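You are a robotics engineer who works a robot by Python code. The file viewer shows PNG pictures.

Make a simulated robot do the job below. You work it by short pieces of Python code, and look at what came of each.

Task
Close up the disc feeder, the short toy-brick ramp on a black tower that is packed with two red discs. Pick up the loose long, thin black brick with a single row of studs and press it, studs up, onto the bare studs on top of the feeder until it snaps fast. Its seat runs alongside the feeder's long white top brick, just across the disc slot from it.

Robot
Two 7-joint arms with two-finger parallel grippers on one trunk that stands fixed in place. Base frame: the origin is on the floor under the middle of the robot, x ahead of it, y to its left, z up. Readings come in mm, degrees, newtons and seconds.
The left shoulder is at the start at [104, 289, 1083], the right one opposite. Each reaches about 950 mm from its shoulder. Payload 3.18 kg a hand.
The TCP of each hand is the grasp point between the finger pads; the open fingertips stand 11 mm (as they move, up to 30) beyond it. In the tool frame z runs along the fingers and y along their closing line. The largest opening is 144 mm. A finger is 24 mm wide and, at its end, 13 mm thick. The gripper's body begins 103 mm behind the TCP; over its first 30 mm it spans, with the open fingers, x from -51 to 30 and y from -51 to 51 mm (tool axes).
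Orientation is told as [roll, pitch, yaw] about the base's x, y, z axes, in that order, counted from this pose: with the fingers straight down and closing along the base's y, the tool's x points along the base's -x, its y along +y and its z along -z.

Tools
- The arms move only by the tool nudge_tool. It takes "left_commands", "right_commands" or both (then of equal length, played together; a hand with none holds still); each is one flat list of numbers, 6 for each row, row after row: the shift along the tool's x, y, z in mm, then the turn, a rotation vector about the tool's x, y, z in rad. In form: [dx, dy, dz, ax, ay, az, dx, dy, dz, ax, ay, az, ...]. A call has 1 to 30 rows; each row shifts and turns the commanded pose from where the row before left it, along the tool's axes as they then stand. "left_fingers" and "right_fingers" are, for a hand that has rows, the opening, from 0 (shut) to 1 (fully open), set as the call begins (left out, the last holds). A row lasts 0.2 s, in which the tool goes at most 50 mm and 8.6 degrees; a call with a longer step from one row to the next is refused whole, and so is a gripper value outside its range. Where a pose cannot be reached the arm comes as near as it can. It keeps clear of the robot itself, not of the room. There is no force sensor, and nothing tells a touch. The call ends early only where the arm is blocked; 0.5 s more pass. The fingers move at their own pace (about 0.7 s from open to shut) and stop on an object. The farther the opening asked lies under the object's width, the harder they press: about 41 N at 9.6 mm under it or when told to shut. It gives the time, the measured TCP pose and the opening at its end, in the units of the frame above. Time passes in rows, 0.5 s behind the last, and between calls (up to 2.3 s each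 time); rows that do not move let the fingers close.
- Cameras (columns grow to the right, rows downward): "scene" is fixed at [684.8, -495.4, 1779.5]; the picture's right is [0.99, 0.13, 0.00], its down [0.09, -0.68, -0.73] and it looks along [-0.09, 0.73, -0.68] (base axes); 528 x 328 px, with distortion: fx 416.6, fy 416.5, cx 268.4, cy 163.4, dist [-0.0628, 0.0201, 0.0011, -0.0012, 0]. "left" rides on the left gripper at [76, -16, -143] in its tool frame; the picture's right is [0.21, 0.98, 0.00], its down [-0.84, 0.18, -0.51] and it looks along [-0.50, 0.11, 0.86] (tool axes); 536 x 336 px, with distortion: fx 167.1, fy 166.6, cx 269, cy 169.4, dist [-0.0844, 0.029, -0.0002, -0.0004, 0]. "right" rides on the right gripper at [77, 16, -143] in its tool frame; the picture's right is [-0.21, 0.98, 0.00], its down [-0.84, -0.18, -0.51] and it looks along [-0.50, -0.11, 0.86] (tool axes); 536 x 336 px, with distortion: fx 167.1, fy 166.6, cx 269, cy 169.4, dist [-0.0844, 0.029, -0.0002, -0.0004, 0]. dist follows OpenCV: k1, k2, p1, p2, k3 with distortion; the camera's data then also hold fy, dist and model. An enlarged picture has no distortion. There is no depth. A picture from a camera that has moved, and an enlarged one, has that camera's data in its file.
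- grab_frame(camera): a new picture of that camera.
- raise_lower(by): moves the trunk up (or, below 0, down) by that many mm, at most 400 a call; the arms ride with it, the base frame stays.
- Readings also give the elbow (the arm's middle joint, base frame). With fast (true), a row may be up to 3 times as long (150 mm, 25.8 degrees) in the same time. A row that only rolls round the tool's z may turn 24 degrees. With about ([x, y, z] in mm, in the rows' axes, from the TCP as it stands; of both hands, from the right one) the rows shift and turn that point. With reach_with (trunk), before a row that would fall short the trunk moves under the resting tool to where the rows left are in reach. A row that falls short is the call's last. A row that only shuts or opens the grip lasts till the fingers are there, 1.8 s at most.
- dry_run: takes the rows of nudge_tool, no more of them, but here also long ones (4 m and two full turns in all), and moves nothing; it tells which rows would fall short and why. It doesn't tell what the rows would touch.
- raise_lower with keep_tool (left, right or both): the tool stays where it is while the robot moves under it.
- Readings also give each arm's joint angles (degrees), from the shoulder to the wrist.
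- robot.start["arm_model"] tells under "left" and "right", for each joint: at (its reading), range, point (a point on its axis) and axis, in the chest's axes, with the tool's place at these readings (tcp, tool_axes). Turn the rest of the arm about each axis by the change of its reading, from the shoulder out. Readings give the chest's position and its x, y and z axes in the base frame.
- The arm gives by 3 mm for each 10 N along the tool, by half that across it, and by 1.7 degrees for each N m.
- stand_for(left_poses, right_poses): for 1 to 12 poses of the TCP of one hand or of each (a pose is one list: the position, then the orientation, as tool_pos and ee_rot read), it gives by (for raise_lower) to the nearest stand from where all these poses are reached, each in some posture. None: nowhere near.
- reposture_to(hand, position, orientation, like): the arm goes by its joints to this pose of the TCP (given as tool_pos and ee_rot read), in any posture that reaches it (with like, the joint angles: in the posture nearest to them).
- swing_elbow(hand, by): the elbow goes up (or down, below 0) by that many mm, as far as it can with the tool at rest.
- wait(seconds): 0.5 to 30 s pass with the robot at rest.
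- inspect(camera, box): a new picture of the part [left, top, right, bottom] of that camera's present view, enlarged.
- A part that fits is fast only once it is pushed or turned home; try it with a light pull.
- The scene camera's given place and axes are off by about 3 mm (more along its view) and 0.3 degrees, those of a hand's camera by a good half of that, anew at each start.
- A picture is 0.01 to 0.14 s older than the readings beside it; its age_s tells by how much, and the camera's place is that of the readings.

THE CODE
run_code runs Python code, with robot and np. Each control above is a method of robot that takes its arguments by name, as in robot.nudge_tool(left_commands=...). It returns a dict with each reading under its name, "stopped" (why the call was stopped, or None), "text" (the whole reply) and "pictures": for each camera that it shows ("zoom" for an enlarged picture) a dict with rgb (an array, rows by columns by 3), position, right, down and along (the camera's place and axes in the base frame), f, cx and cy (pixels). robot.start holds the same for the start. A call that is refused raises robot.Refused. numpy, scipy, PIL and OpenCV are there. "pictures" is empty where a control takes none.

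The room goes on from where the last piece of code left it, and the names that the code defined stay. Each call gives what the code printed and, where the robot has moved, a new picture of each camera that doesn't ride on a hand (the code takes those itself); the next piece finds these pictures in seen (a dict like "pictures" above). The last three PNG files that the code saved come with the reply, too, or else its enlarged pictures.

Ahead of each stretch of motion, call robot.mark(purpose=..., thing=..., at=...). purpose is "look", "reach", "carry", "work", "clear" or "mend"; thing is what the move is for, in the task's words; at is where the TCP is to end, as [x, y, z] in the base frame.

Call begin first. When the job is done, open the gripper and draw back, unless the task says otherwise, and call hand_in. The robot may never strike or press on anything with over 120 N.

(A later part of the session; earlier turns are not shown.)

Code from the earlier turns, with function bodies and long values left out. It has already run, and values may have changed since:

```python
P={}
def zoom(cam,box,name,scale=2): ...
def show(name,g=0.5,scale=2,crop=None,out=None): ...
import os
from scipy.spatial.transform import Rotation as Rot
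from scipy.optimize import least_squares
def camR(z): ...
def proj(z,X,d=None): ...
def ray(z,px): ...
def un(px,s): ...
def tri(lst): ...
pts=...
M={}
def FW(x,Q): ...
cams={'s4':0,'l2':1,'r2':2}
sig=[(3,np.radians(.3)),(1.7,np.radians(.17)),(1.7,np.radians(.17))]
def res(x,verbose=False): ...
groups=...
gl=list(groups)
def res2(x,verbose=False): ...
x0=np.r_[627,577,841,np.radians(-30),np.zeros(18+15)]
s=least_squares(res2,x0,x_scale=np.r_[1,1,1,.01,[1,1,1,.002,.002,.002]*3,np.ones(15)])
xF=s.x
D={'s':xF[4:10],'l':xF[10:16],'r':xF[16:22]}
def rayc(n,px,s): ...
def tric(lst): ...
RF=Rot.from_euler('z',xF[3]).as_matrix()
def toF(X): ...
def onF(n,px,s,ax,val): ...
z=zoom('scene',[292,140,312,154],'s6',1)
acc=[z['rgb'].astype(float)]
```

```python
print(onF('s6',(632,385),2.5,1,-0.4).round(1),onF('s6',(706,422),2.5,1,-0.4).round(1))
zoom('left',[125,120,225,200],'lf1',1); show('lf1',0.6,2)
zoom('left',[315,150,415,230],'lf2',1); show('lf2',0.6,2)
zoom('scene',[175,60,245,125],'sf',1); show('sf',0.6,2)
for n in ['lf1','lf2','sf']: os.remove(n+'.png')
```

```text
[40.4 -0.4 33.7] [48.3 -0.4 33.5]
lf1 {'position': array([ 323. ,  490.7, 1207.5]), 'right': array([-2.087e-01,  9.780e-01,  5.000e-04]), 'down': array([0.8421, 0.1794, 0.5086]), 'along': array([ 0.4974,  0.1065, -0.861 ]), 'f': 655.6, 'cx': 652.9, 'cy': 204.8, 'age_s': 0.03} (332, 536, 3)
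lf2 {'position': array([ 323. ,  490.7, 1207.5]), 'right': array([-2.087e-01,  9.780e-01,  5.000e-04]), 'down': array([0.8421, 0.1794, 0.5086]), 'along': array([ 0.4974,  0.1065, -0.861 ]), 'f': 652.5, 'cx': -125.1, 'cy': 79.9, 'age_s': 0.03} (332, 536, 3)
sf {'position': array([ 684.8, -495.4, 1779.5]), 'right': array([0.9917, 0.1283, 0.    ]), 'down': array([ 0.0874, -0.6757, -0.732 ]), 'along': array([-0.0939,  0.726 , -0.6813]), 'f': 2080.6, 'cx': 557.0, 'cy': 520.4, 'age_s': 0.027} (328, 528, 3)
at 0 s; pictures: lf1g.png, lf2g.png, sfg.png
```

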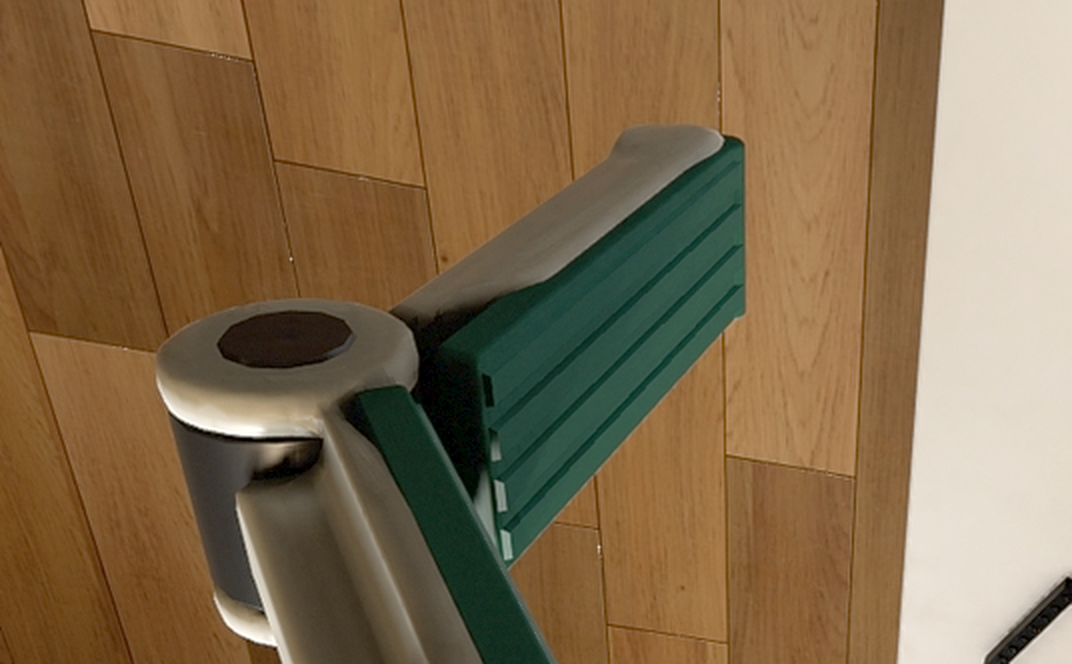

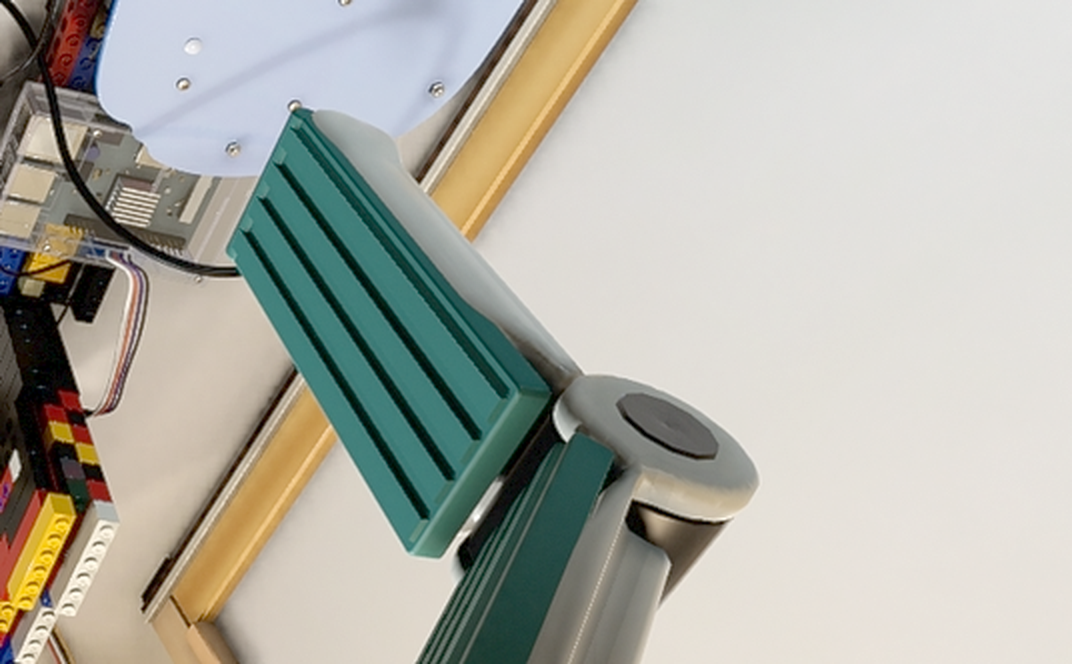

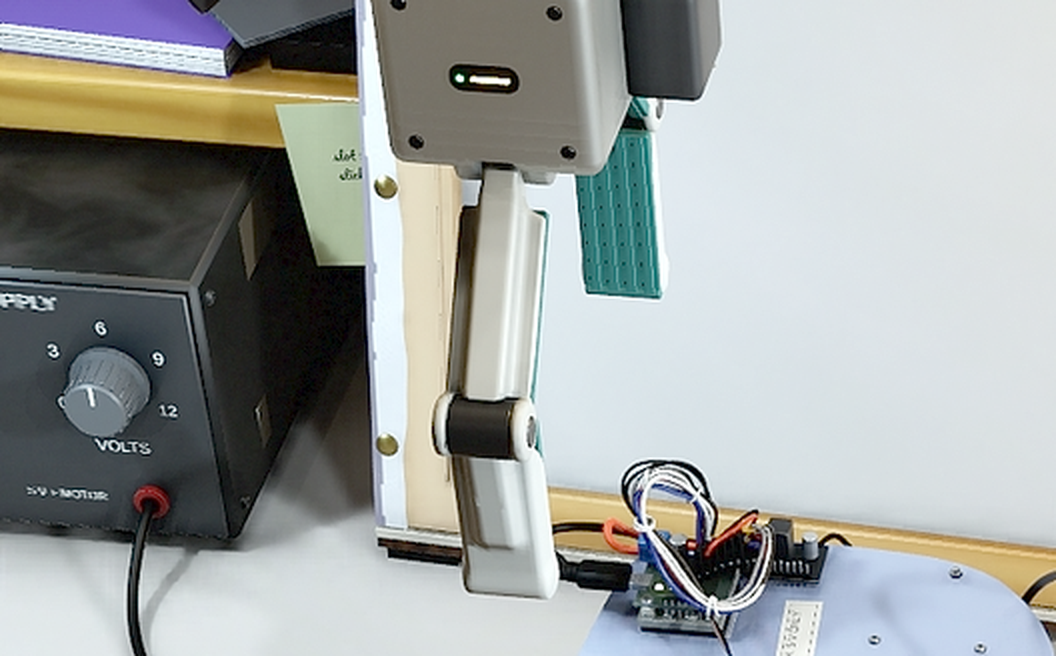

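```python
R0=np.diag([-1.,1,-1])
def Rtool(rpy): return Rot.from_euler('xyz',rpy,degrees=True).as_matrix()@R0
st=robot.start
cur={'p':np.array(st['left_tool_pos']),'R':Rtool(st['left_ee_rot'])}
z=P['lf1']; print((np.array(z['position'])-cur['p'])@cur['R'], camR(z)@cur['R'])
def onT(n,px,s,ax,val,pose=None,corr=False):
    pose=pose or cur
    o,d=(rayc(n,px,s) if corr else ray(P[n],un(px,s))); o=(o-pose['p'])@pose['R']; d=d@pose['R']; t=(val-o[ax])/d[ax]; return o+t*d
for c in (False,True):
  for p in [(744,141),(745,314),(478,360),(510,568)]: print(onT('lf1',p,2,1,-72,corr=c).round(1))
  for p in [(297,109),(227,251),(520,390),(412,556)]: print(onT('lf2',p,2,1,72,corr=c).round(1))
def rows_to(p0,R0_,way,):
    # way: list of (p,R) poses, one per row
    out=[];p=p0.copy();R=R0_.copy()
    for q,S in way:
        out+=list(R.T@(q-p))+list(Rot.from_matrix(R.T@S).as_rotvec()); p=q;R=S
    return [float(a) for a in out]
from scipy.spatial.transform import Slerp
def line(p0,Ra,p1,Rb,n,ease=True):
    sl=Slerp([0,1],Rot.from_matrix([Ra,Rb])); t=np.arange(1,n+1)/n
    if ease: t=0.5*t+0.5*(0.5-0.5*np.cos(np.pi*t))
    t=np.clip(t,0,1)
    return [(p0+(p1-p0)*a,sl(a).as_matrix()) for a in t]
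Rg=Rtool([0,0,59.0])
bc=FW(xF,[148.5,-65,-87])[0]; print(bc)
pre=bc+Rg[:,0]*9; pre[2]=835
print(pre)
print(robot.dry_run(left_commands=rows_to(cur['p'],cur['R'],[(pre,Rg),(pre-[0,0,65],Rg),(pre+[0,0,90],Rg),(np.r_[FW(xF,[62,-1.5,0])[0][:2],925],Rg),(np.r_[FW(xF,[62,-1.5,0])[0][:2],880],Rg)]))['text'])
```

```text
[  77.23410431  -17.21585137 -142.40072891] [[ 2.06949251e-01  9.78351546e-01  5.10117641e-04]
 [-8.44166604e-01  1.78828814e-01 -5.05374118e-01]
 [-4.94524774e-01  1.04156171e-01  8.62900191e-01]]
[ 13.4 -72.    8. ]
[ -9.9 -72.    8. ]
[ 14.8 -72.  -49.6]
[ -7.2 -72.  -48.6]
[11.3 72.  13. ]
[-12.7  72.   13.4]
[ 12.   72.  -45.5]
[-10.8  72.  -45.6]
[ 13.2 -72.    7.2]
[-10.1 -72.    7.1]
[ 14.6 -72.  -50.5]
[ -7.3 -72.  -49.5]
[10.7 72.  12.3]
[-13.3  72.   12.8]
[ 11.3  72.  -46.1]
[-11.5  72.  -46.2]
[727.36893252 448.97954299 746.23088176]
[722.73358985 441.26503728 835.        ]
every row is in reach
at 0 s; pictures: scene
```

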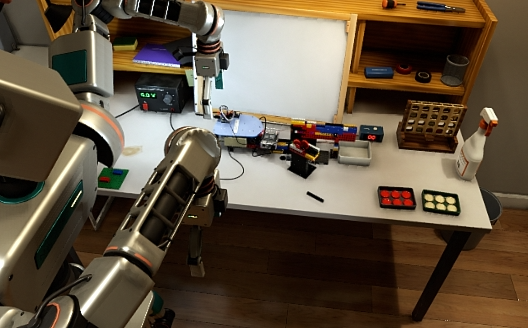

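```python
cmd={'p':cur['p'].copy(),'R':Rtool([0,0,0])}
def upd(r):
    cur['p']=np.array(r['left_tool_pos']);cur['R']=Rtool(r['left_ee_rot']);cur['open']=r['left_opening']
    print(r['time_s'],r['left_tool_pos'],r['left_ee_rot'],r['left_opening'],r['stopped'],r.get('left_joint angles'), r.get('chest position'))
def go(way,fingers=None):
    rows=rows_to(cmd['p'],cmd['R'],way)
    kw={} if fingers is None else {'left_fingers':float(fingers)}
    r=robot.nudge_tool(left_commands=rows,**kw)
    cmd['p'],cmd['R']=way[-1][0].copy(),way[-1][1].copy()
    upd(r); print('cmd',cmd['p'].round(1)); return r
def bez(ps,Ra,Rb,n,rot_end=1.0):
    ps=[np.array(p,float) for p in ps]
    def B(t):
        q=ps
        while len(q)>1: q=[a+(b-a)*t for a,b in zip(q[:-1],q[1:])]
        return q[0]
    tt=np.linspace(0,1,400); C=np.array([B(t) for t in tt]); L=np.r_[0,np.cumsum(np.linalg.norm(np.diff(C,axis=0),axis=1))]; L/=L[-1]
    t=np.arange(1,n+1)/n; s=0.35*t+0.65*(0.5-0.5*np.cos(np.pi*t))
    sl=Slerp([0,1],Rot.from_matrix([Ra,Rb]))
    return [(B(np.interp(a,L,tt)),sl(min(1,a/rot_end)).as_matrix()) for a in s]
pre[2]=815
way=bez([cmd['p'],[pre[0]-20,pre[1],1010],pre],cmd['R'],Rg,14,0.9)
rows=np.array(rows_to(cmd['p'],cmd['R'],way)).reshape(-1,6)
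print(np.linalg.norm(rows[:,:3],axis=1).round(0),np.degrees(np.linalg.norm(rows[:,3:],axis=1)).round(1))
print(robot.dry_run(left_commands=list(rows.ravel()))['text'])
robot.mark(purpose='reach',thing='long thin black brick',at=[float(a) for a in pre])
r=go(way,78/144)
print(r['text'])
r=robot.grab_frame(camera='left'); P['lfull']=r['pictures']['left']; show('lfull',0.7,2)
```

```text
[15. 22. 28. 34. 39. 42. 43. 43. 42. 39. 34. 28. 22. 15.] [2.2 3.2 4.2 5.  5.7 6.1 6.4 6.4 6.1 5.7 5.  3.  0.  0. ]
every row is in reach
3.4 [719.8, 441.7, 817.6] [-0.1, 0.0, 59.2] 78.0 None [-56.1, 141.5, 50.3, 62.0, 142.0, -86.7, 98.9] [85.8, -0.2, 1083.2]
cmd [722.7 441.3 815. ]
time_s: 3.4
left_tool_pos: [719.8, 441.7, 817.6]
left_ee_rot: [-0.1, 0.0, 59.2]
left_opening: 78.0
left_joint angles: [-56.1, 141.5, 50.3, 62.0, 142.0, -86.7, 98.9]
left_elbow: [396.9, 497.1, 1151.0]
right_tool_pos: [493.7, 11.6, 1058.7]
right_ee_rot: [0.0, -0.1, 0.0]
right_opening: 144.0
right_joint angles: [137.4, 8.9, -90.9, 89.3, -97.4, 115.7, -137.2]
right_elbow: [416.2, -312.1, 1268.9]
left joints allow a turn about the tool's z of: [270.0, -80.0]
trunk travel left (down, up): [-167.0, 202.0]
chest position: [85.8, -0.2, 1083.2]
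chest axes: [[0.9619, 0.0, -0.2733], [0.0, 1.0, 0.0001], [0.2733, -0.0001, 0.9619]]
at 3 s; pictures: scene, lfullg.png
```

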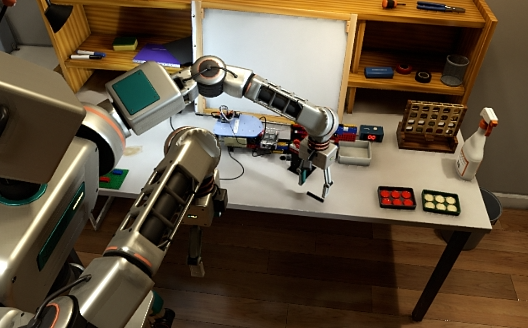

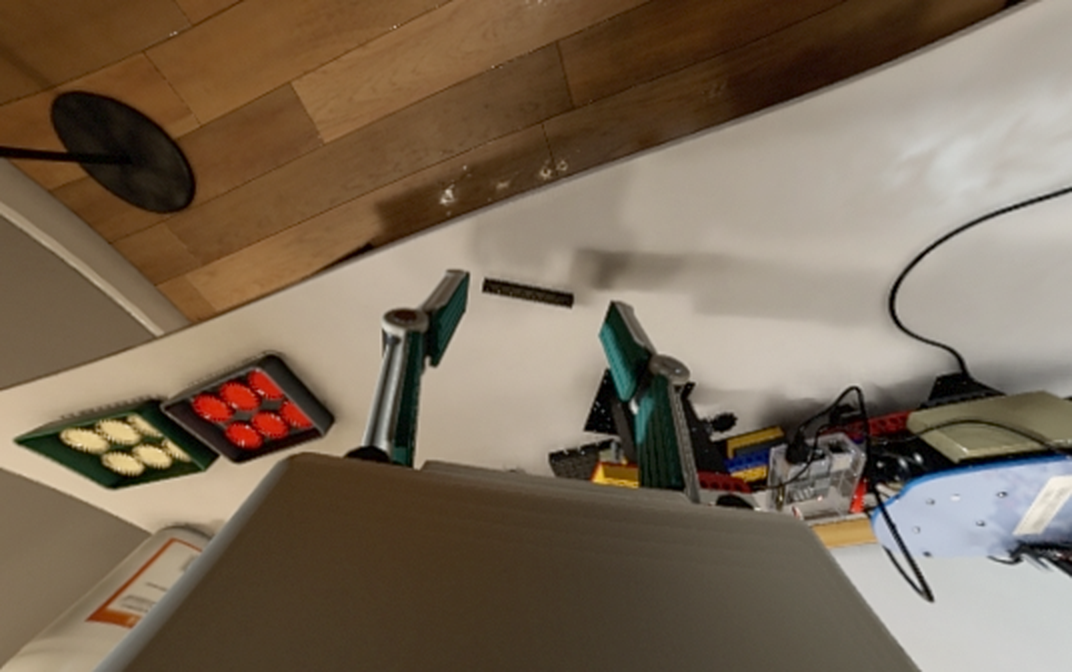

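```python
def zm(cam,box,name,g=0.5,s=2.5,n=3,save=True):
    r=robot.inspect(camera=cam,box=box); z=r['pictures']['zoom']; acc=[z['rgb'].astype(float)]
    for i in range(n-1): acc.append(robot.inspect(camera=cam,box=box)['pictures']['zoom']['rgb'].astype(float))
    z['rgb']=np.mean(acc,0); P[name]=z
    if save: show(name,g,s)
    print(name,{k:v for k,v in r.items() if k in('time_s','left_tool_pos','left_ee_rot','left_opening')},z['position'],z['f'])
    return z
zm('left',[222,118,322,180],'l3',0.45)
zm('scene',[290,160,345,210],'s7',0.55)
zm('right',[400,120,470,175],'r3',0.55)
r=robot.grab_frame(camera='left');print(r['text'])
```

```text
l3 {} [694.3 367.9 959.4] 877.5
s7 {} [ 684.8 -495.4 1779.5] 2727.2
r3 {} [ 418.    27.9 1202.1] 943.6
taken
at 3 s; pictures: l3g.png, s7g.png, r3g.png
```

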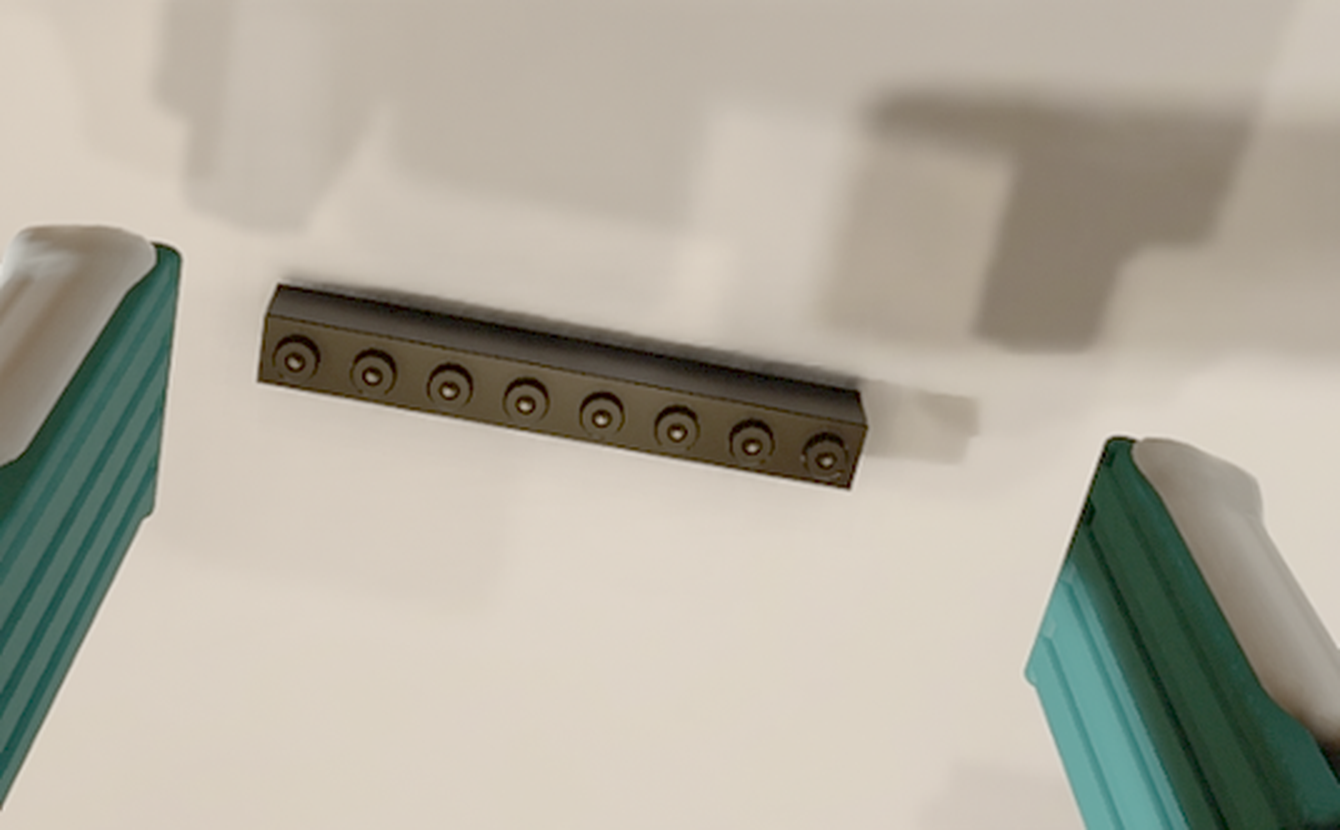

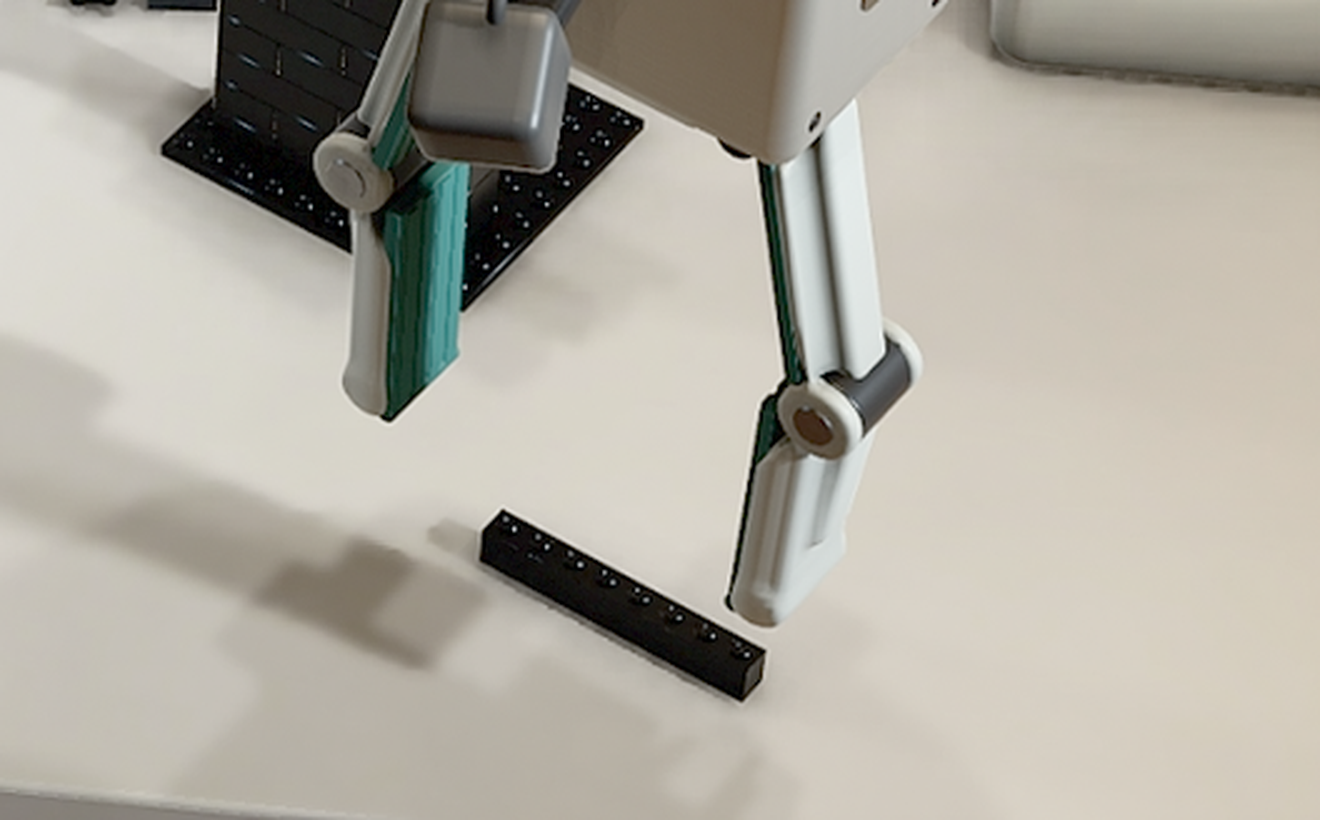

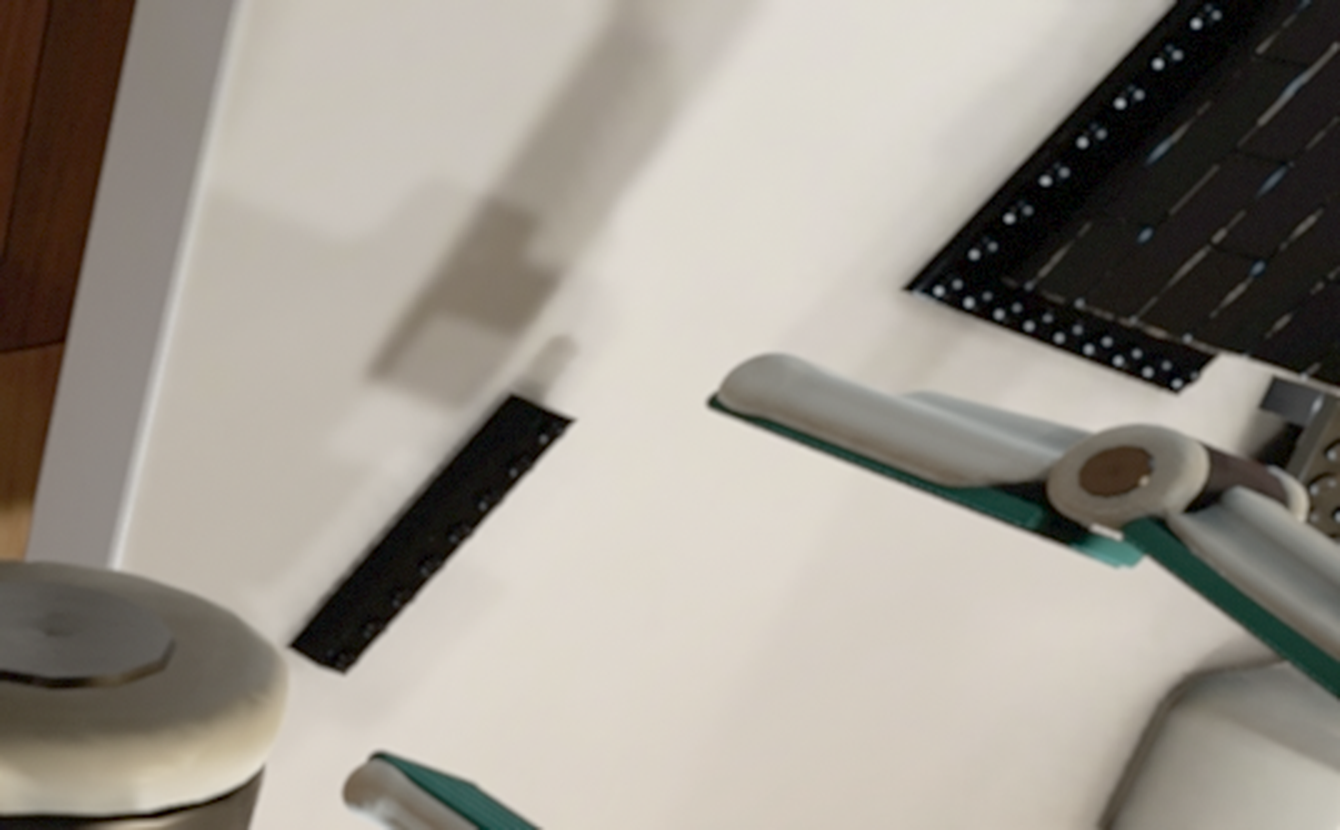

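```python
z=P['l3']; print((np.array(z['position'])-cur['p'])@cur['R'], camR(z)@cur['R'])
Rct=np.array([[.2085,.978,0.0],[-.8435,.1798,-.506],[-.4949,.1055,.8625]]);U,S,V=np.linalg.svd(Rct);Rct=U@V
pct=np.array([76.4,-16.4,-142.7])
def toolpose(n):
    z=P[n]; R=camR(z).T@Rct; return {'R':R,'p':np.array(z['position'])-R@pct}
tp=toolpose('l3'); print(tp['p'],Rot.from_matrix(tp['R']@R0).as_euler('xyz',degrees=True))
def projT(n,X):
    z=P[n]; c=(np.atleast_2d(X)-pct)@Rct.T
    return np.c_[z['f']*c[:,0]/c[:,2]+z['cx'], z['f']*c[:,1]/c[:,2]+z['cy']]
def onT(n,px,s,ax,val):
    z=P[n];p=un(px,s); d=np.array([(p[0]-z['cx'])/z['f'],(p[1]-z['cy'])/z['f'],1])@Rct
    return pct+d*(val-pct[ax])/d[ax]
for p in [(182,250),(153,514)]: print(onT('l3',p,2.5,1,-39).round(1), onT('l3',p,2.5,1,-40).round(1))
for p in [(1105,439),(1025,673)]: print(onT('l3',p,2.5,1,39).round(1),onT('l3',p,2.5,1,38).round(1))
# brick: local a along, b across(+ = far), c up, origin at top centre
Lb,Wb,Hb=63.8,7.8,9.6
def brickpts(L,W,H): return np.array([[L/2,-W/2,0],[L/2,W/2,0],[-L/2,W/2,0],[-L/2,-W/2,0],[L/2,-W/2,-H],[-L/2,-W/2,-H]])
obs=np.array([(266,315),(258,381),(851,489),(867,425),(278,284),(858,391)])
def rb(x):
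    Q=brickpts(63.8,x[4],x[5])@Rot.from_euler('z',x[3]).as_matrix().T+x[:3]
    return (proj(P['l3'],Q)-un(obs,2.5)).ravel()
s=least_squares(rb,[727,449,751,-.54,7.8,9.6]);xb=s.x;print(xb,np.degrees(xb[3]),s.fun.round(1))
print('in tool',((xb[:3]-tp['p'])@tp['R']).round(2))
for p in [(295,362),(372,376),(449,391),(525,405),(601,419),(677,433),(752,447),(827,460)]:
    o,d=ray(P['l3'],un(p,2.5)); X=o+d*(xb[2]+1.7-o[2])/d[2]; print(((X-xb[:3])@Rot.from_euler('z',xb[3]).as_matrix()).round(2))
# cross-check with scene+right cameras
for nm,l in {'pad+y near':[('s7',(388,421),2.5),('r3',(708,404),2.5)],'pad-y near':[('s7',(727,607),2.5),('r3',(378,752),2.5)],
 'brick bot near A':[('s7',(742,702),2.5),('r3',(288,647),2.5)],'brick bot near B':[('s7',(479,559),2.5),('r3',(511,393),2.5)],
 'top far A':[('s7',(766,651),2.5),('r3',(345,674),2.5)],'top far B':[('s7',(502,509),2.5),('r3',(577,419),2.5)]}.items():
    X,e=tric(l); print(nm,X.round(1),e,((X-tp['p'])@tp['R']).round(1))
```

```text
[  76.44833345  -16.13274942 -141.77205899] [[ 2.08634938e-01  9.77993523e-01  3.62986882e-04]
 [-8.42321598e-01  1.79880678e-01 -5.08072108e-01]
 [-4.96956525e-01  1.05695841e-01  8.61314461e-01]]
[719.69388498 442.10101984 816.85678108] [-0.09225301 -0.13693586 59.20863029]
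[ 12.2 -39.   25.2] [  9.3 -40.   32.6]
[-11.9 -39.   25.9] [-15.8 -40.   33.3]
[10.5 39.  28.8] [11.7 38.  25.7]
[-12.6  39.   28.2] [-11.   38.   25.1]
[ 7.30586894e+02  4.52099563e+02  7.45208458e+02 -5.20863888e-01
  7.46552234e+00  9.28090055e+00] -29.843302479475287 [-0.1  0.  -0.   0.2 -0.5 -0.3 -0.   0.2  0.1 -0.1  0.5  0.1]
in tool [-13.99  -4.12  71.69]
[28.2   0.09  1.7 ]
[20.18  0.1   1.7 ]
[12.08  0.21  1.7 ]
[4.05 0.23 1.7 ]
[-4.03  0.25  1.7 ]
[-12.17   0.27   1.7 ]
[-20.27   0.31   1.7 ]
[-28.39   0.24   1.7 ]
pad+y near [677.3 450.6 791.5] [0.14, 0.14] [14.5 40.8 25.3]
pad-y near [746.2 410.5 790.4] [0.24, 0.24] [ 13.7 -38.9  26.5]
brick bot near A [753.1 430.8 740.4] [0.18, 0.18] [ -7.1 -34.3  76.5]
brick bot near B [698.1 461.8 741.2] [0.06, 0.06] [-5.7 28.8 75.6]
top far A [756.9 437.5 748.7] [0.04, 0.04] [-14.9 -34.2  68.3]
top far B [701.9 468.6 749.7] [0.01, 0.01] [-13.5  29.   67.1]
at 3 s; pictures: none, as the robot has not moved
```

```python
def rel(d_tool,dyaw=0):
    return cmd['p']+cmd['R']@np.array(d_tool,float), Rot.from_euler('z',dyaw,degrees=True).as_matrix()@cmd['R']
p1,R1=rel([-3.3,-3.9,44.0],1.0)
mid,_=rel([-3.3,-3.9,15])
way=bez([cmd['p'],mid,p1],cmd['R'],R1,4,0.7)
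robot.mark(purpose='reach',thing='long thin black brick',at=[float(a) for a in cur['p']+p1-cmd['p']])
print('expect',cur['p']+p1-cmd['p'])
r=go(way)
zm('left',[215,130,325,198],'l4',0.45)
zm('scene',[295,175,340,210],'s8',0.55)
zm('right',[400,125,450,170],'r4',0.55)
```

```text
expect [724.84257812 442.5200036  773.6       ]
4.6 [728.0, 442.9, 772.1] [0.1, 0.2, 60.1] 78.0 None [-61.1, 143.3, 50.0, 58.3, 141.0, -82.5, 96.7] [86.2, 0.0, 1083.1]
cmd [727.8 442.1 771. ]
l4 {} [703.2 368.1 914.1] 802.3
s8 {} [ 684.8 -495.4 1779.5] 3899.9
r4 {} [ 418.5   28.2 1201.5] 1152.4
at 5 s; pictures: scene, l4g.png, s8g.png, r4g.png
```

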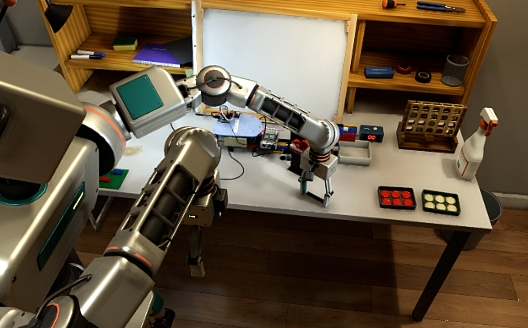

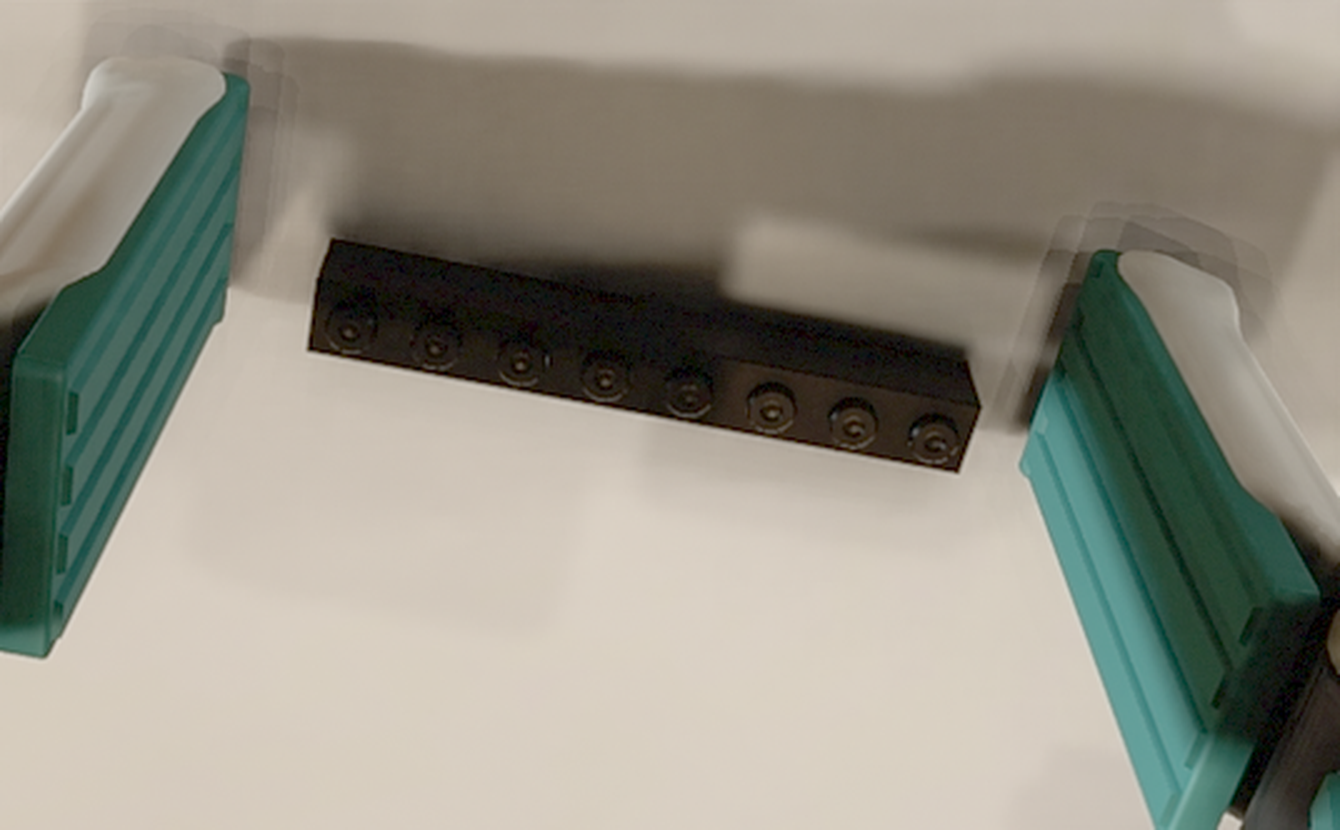

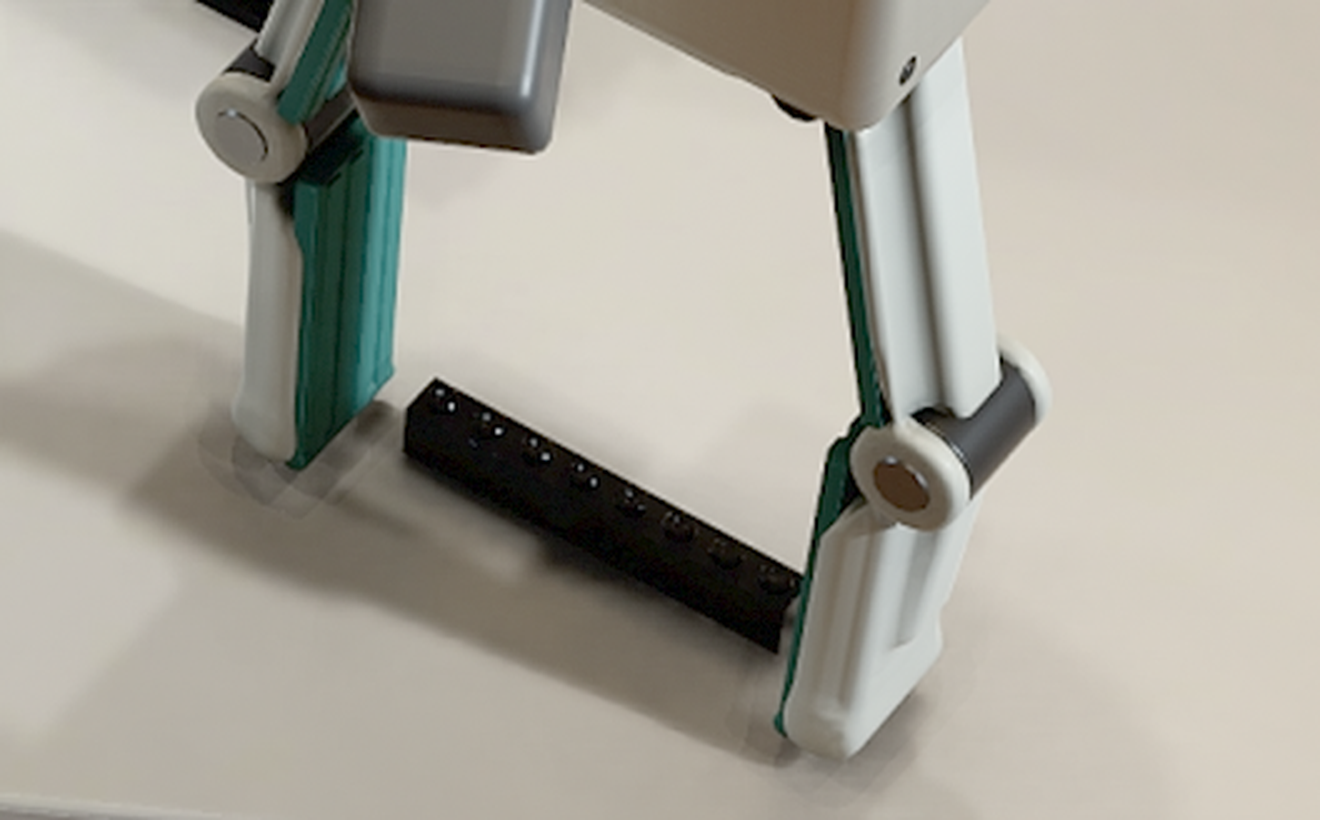

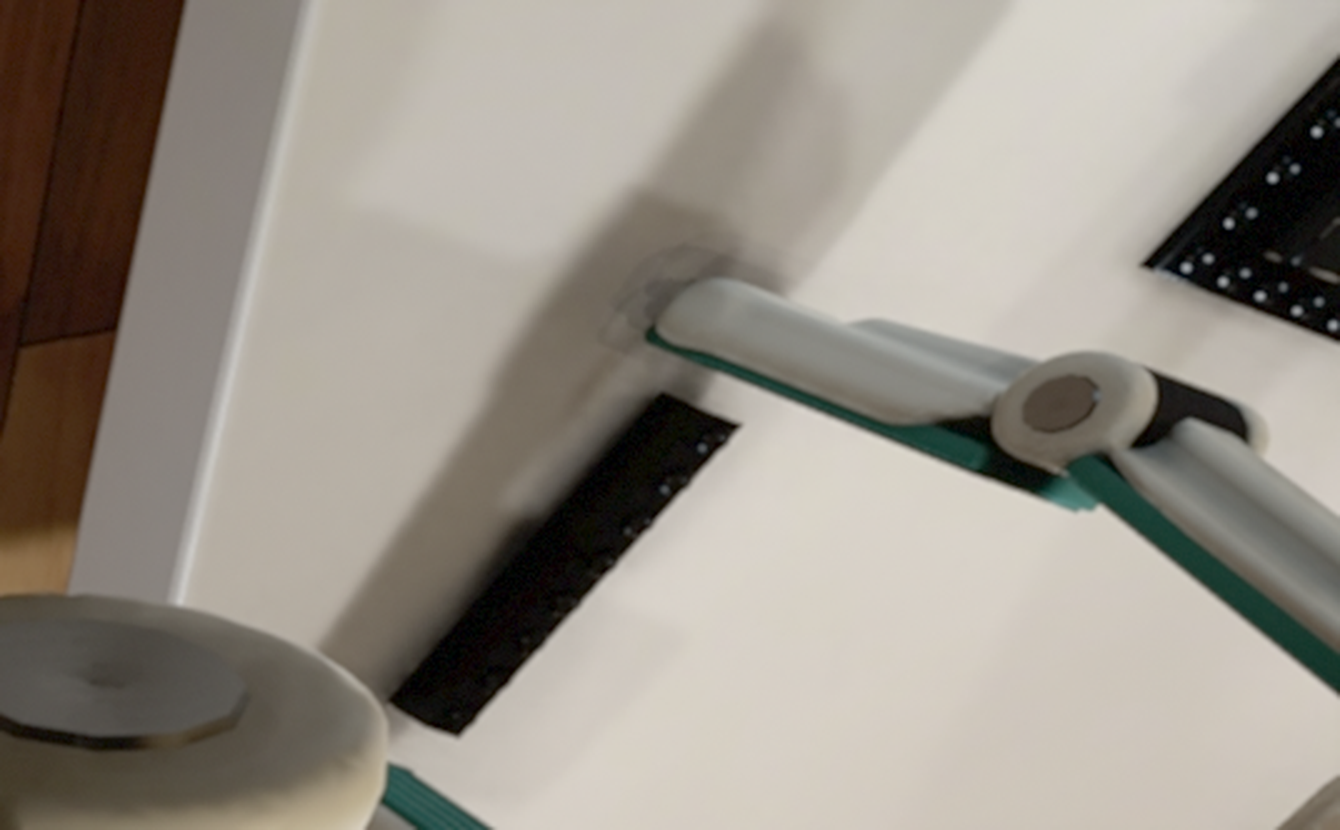

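```python
tp=toolpose('l4'); print(tp['p'],Rot.from_matrix(tp['R']@R0).as_euler('xyz',degrees=True))
obs=np.array([(317,279),(308,350),(960,473),(981,406),(331,238),(965,350)])
def fitbrickT(n,obs,L=63.15,W=7.4,H=9.25,free=False):
    def Q(x):
        b=brickpts(L,W,H); t=np.c_[-b[:,1],-b[:,0],-b[:,2]]
        rv=[0,0,x[3]] if not free else [x[4],x[5],x[3]]
        return t@Rot.from_rotvec(rv).as_matrix().T+x[:3]
    ok=[i for i,o in enumerate(obs) if o is not None]; ob=np.array([obs[i] for i in ok])
    s=least_squares(lambda x:(projT(n,Q(x)[ok])-un(ob,2.5)).ravel(),[-10,0,25,0]+([0,0] if free else []))
    print('brick top centre in T',s.x[:3].round(2),np.degrees(s.x[3:]).round(2),s.fun.round(1)); return s.x
fitbrickT('l4',list(obs))
for p in [(249,82),(224,321)]: print(onT('l4',p,2.5,1,-39.2).round(1), onT('l4',p,2.5,2,26.5).round(1))
for p in [(1094,252),(1019,466)]: print(onT('l4',p,2.5,1,38.5).round(1),onT('l4',p,2.5,2,26.5).round(1))
for nm,l in {'pad+y near':[('s8',(298,470),2.5),('r4',(645,338),2.5)],
 'brick bot near A':[('s8',(777,655),2.5),('r4',(387,703),2.5)],'brick bot near B':[('s8',(402,451),2.5),('r4',(661,392),2.5)],
 'top far B':[('s8',(436,377),2.5),('r4',(741,426),2.5)]}.items():
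    X,e=tric(l); print(nm,X.round(1),e,((X-tp['p'])@tp['R']).round(1))
```

```text
[726.73446567 442.72977522 771.46152141] [ 1.31004847e-01 -1.77313595e-02  6.01553503e+01]
brick top centre in T [-8.87  0.67 25.13] [-0.33] [-0.1 -0.  -0.3 -0.1 -0.4 -1.8 -0.2 -1.5 -0.   0.2  1.   3.3]
[ 11.5 -39.2  26.6] [ 11.5 -39.2  26.5]
[-13.  -39.2  28.1] [-12.1 -39.   26.5]
[11.3 38.5 27.2] [11.5 38.3 26.5]
[-11.9  38.5  27.1] [-11.6  38.3  26.5]
pad+y near [683.7 450.6 747. ] [0.14, 0.14] [14.6 41.2 24.5]
brick bot near A [753.  430.1 740.7] [0.22, 0.22] [ -2.1 -29.2  30.7]
brick bot near B [698.3 461.6 741.1] [0.07, 0.07] [-2.2 34.  30.5]
top far B [702.2 468.1 750.1] [0.05, 0.05] [-9.8 33.9 21.4]
at 5 s; pictures: none, as the robot has not moved
```

```python
o=list(obs); o[5]=None; fitbrickT('l4',o)
p1,R1=rel([0.3,0.9,-0.7],0.2)
robot.mark(purpose='reach',thing='long thin black brick',at=[float(a) for a in p1])
r=go([(p1,R1)])
r=go([(p1,R1)],48/144)
zm('left',[215,130,325,198],'l5',0.4)
zm('scene',[295,175,340,210],'s9',0.5)
zm('right',[400,125,450,170],'r5',0.5)
```

```text
brick top centre in T [-8.84  0.73 24.67] [0.03] [ 0.1 -0.  -0.3 -0.  -0.2 -0.2  0.2  0.1  0.2  0.1]
5.2 [726.4, 441.6, 773.2] [0.0, 0.2, 60.1] 78.0 None [-60.9, 143.1, 49.9, 58.9, 140.7, -82.2, 96.8] [86.0, -0.1, 1083.1]
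cmd [726.8 442.3 771.7]
5.7 [726.4, 441.7, 773.3] [0.0, 0.2, 60.1] 63.5 None [-60.9, 143.1, 49.9, 58.9, 140.7, -82.2, 96.9] [86.1, -0.1, 1083.1]
cmd [726.8 442.3 771.7]
l5 {} [701.1 368.3 915.1] 802.3
s9 {} [ 684.8 -495.4 1779.5] 3899.9
r5 {} [ 418.5   28.  1201.6] 1152.4
at 6 s; pictures: scene, l5g.png, s9g.png, r5g.png
```

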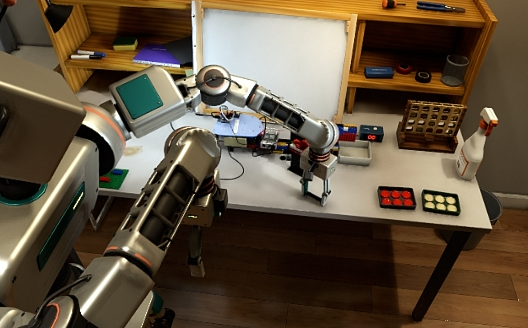

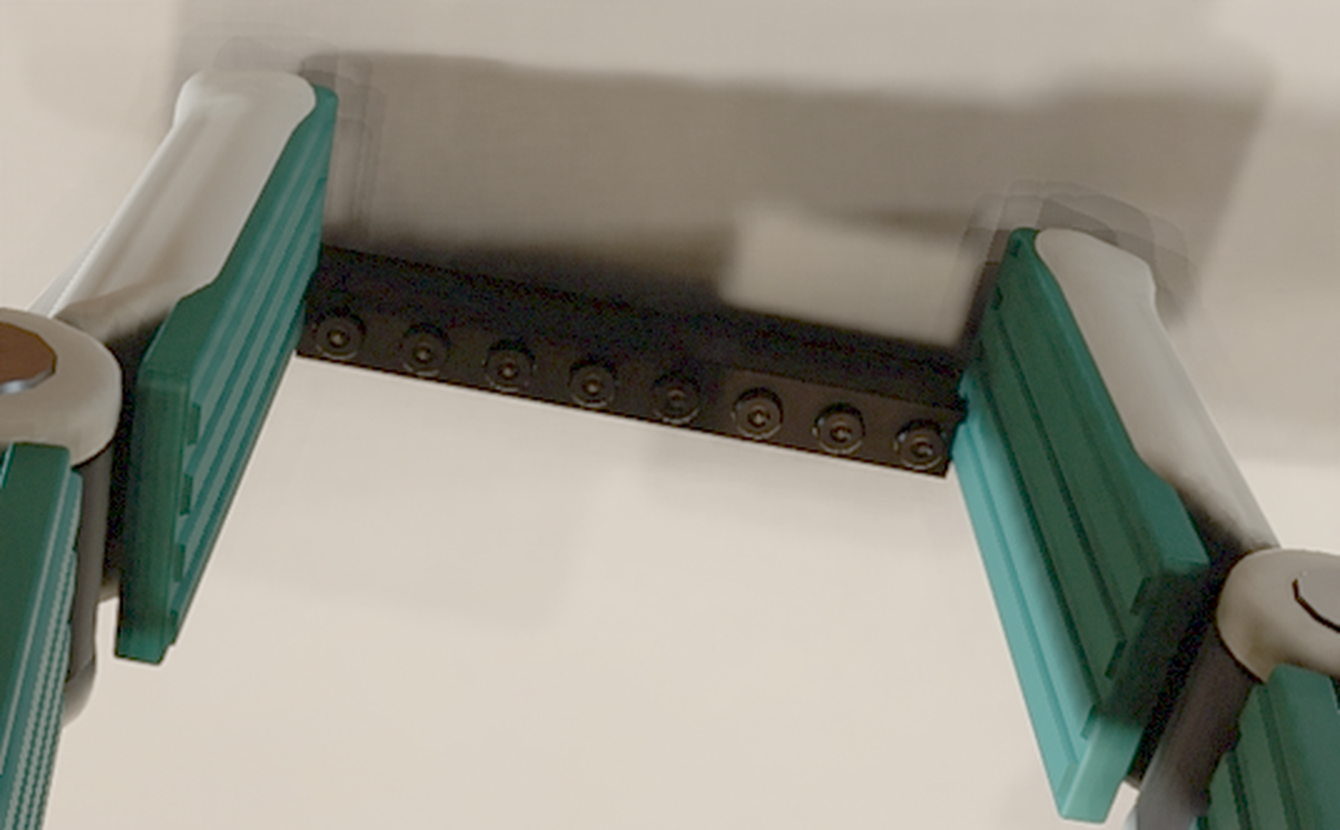

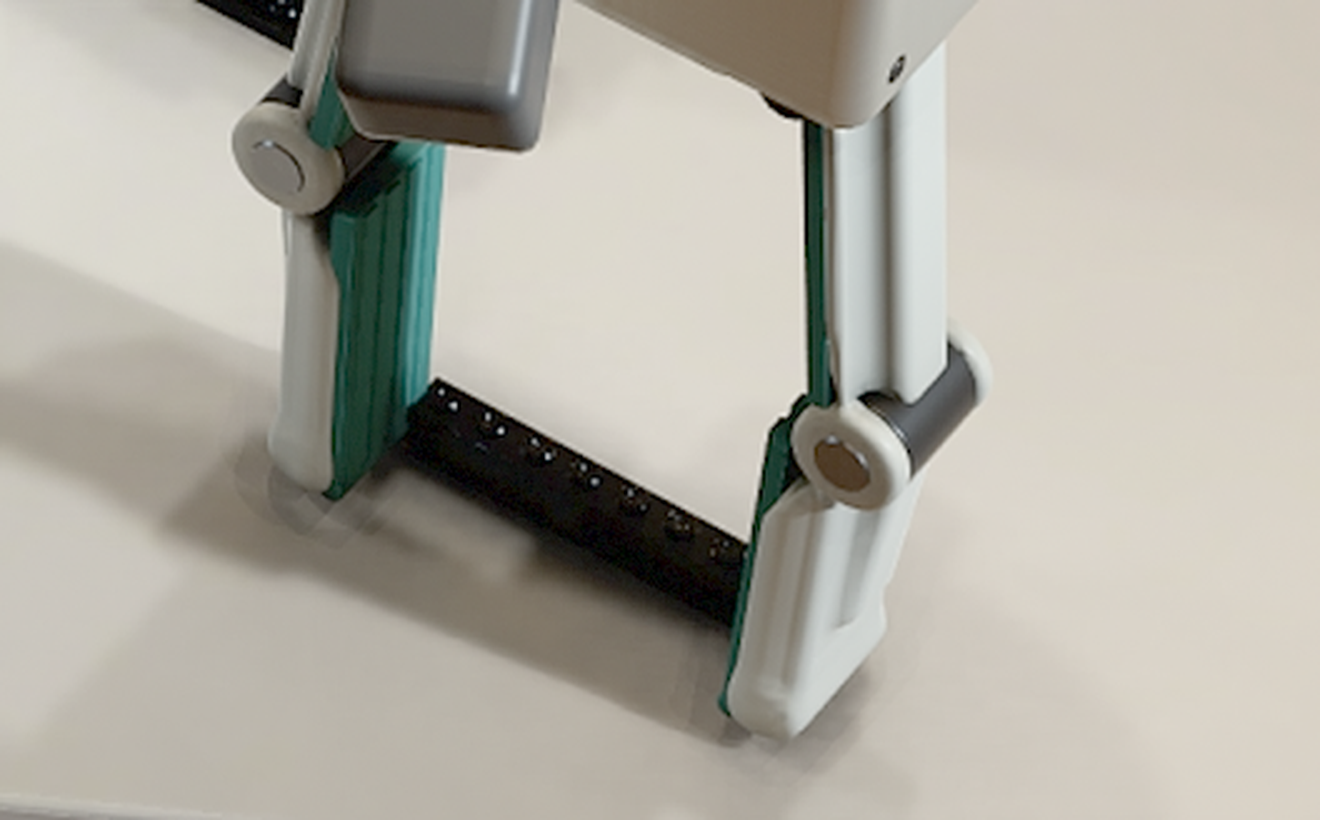

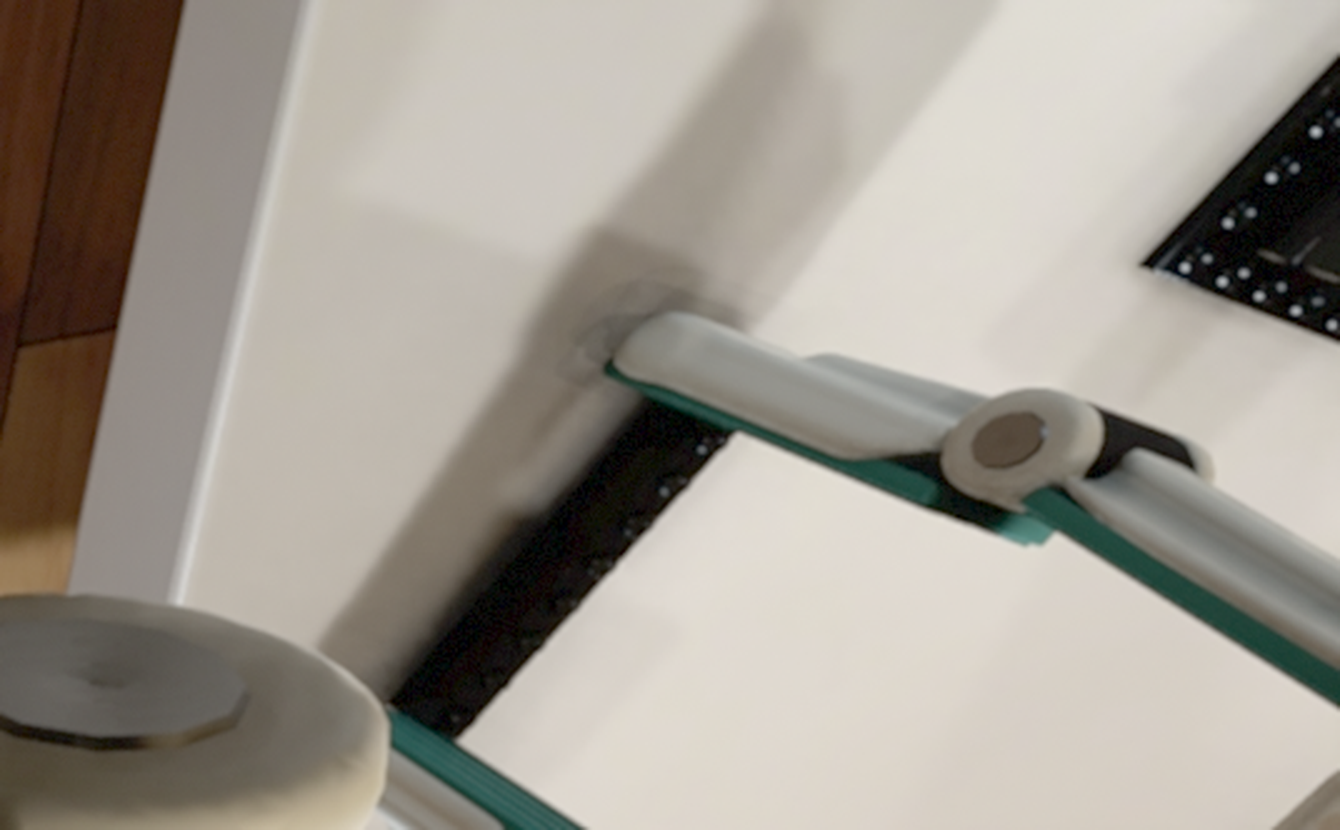

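```python
Rs=Rtool([0,0,90+np.degrees(xF[3])])
hov=FW(xF,[62,7.7,0])[0]+Rs[:,0]*9.0; hov[2]=922
p0=cmd['p'].copy()
way=bez([p0,p0+[0,0,130],np.r_[0.5*(p0+hov)[:2],985],hov+[0,0,22],hov],cmd['R'],Rs,11)
for p,_ in way: print(p.round(0),toF(p+Rs@np.array([-9,0,35.])).round(0))
rows=np.array(rows_to(cmd['p'],cmd['R'],way)).reshape(-1,6);print(np.linalg.norm(rows[:,:3],axis=1).round(0))
print(robot.dry_run(left_commands=list(rows.ravel()))['text'])
robot.mark(purpose='carry',thing='long thin black brick',at=[float(a) for a in hov])
r=go(way)
zm('left',[210,115,335,192],'l6',0.45)
zm('scene',[283,128,330,165],'s10',0.5)
zm('right',[490,115,536,170],'r6',0.5)
```

```text
[727. 442. 783.] [151. -62. -85.]
[726. 443. 801.] [151. -61. -68.]
[726. 446. 823.] [149. -60. -45.]
[724. 450. 850.] [145. -57. -18.]
[720. 458. 879.] [138. -51.  11.]
[715. 471. 907.] [127. -43.  39.]
[708. 488. 931.] [112. -32.  63.]
[700. 510. 944.] [ 94. -17.  76.]
[691. 531. 943.] [76. -3. 75.]
[686. 544. 932.] [65.  5. 64.]
[685. 548. 922.] [62.  8. 54.]
[11. 18. 23. 27. 30. 31. 30. 27. 23. 17. 11.]
every row is in reach
8.5 [683.5, 547.9, 923.3] [0.1, 0.2, 60.1] 63.5 None [-45.3, 131.9, 51.7, 59.2, 147.1, -104.3, 96.8] [89.1, -0.5, 1082.1]
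cmd [684.6 547.5 922. ]
l6 {} [ 659.7  472.9 1064.5] 702.1
s10 {} [ 684.8 -495.4 1779.5] 3686.2
r6 {} [ 418.4   28.  1201.7] 953.3
at 8 s; pictures: scene, l6g.png, s10g.png, r6g.png
```

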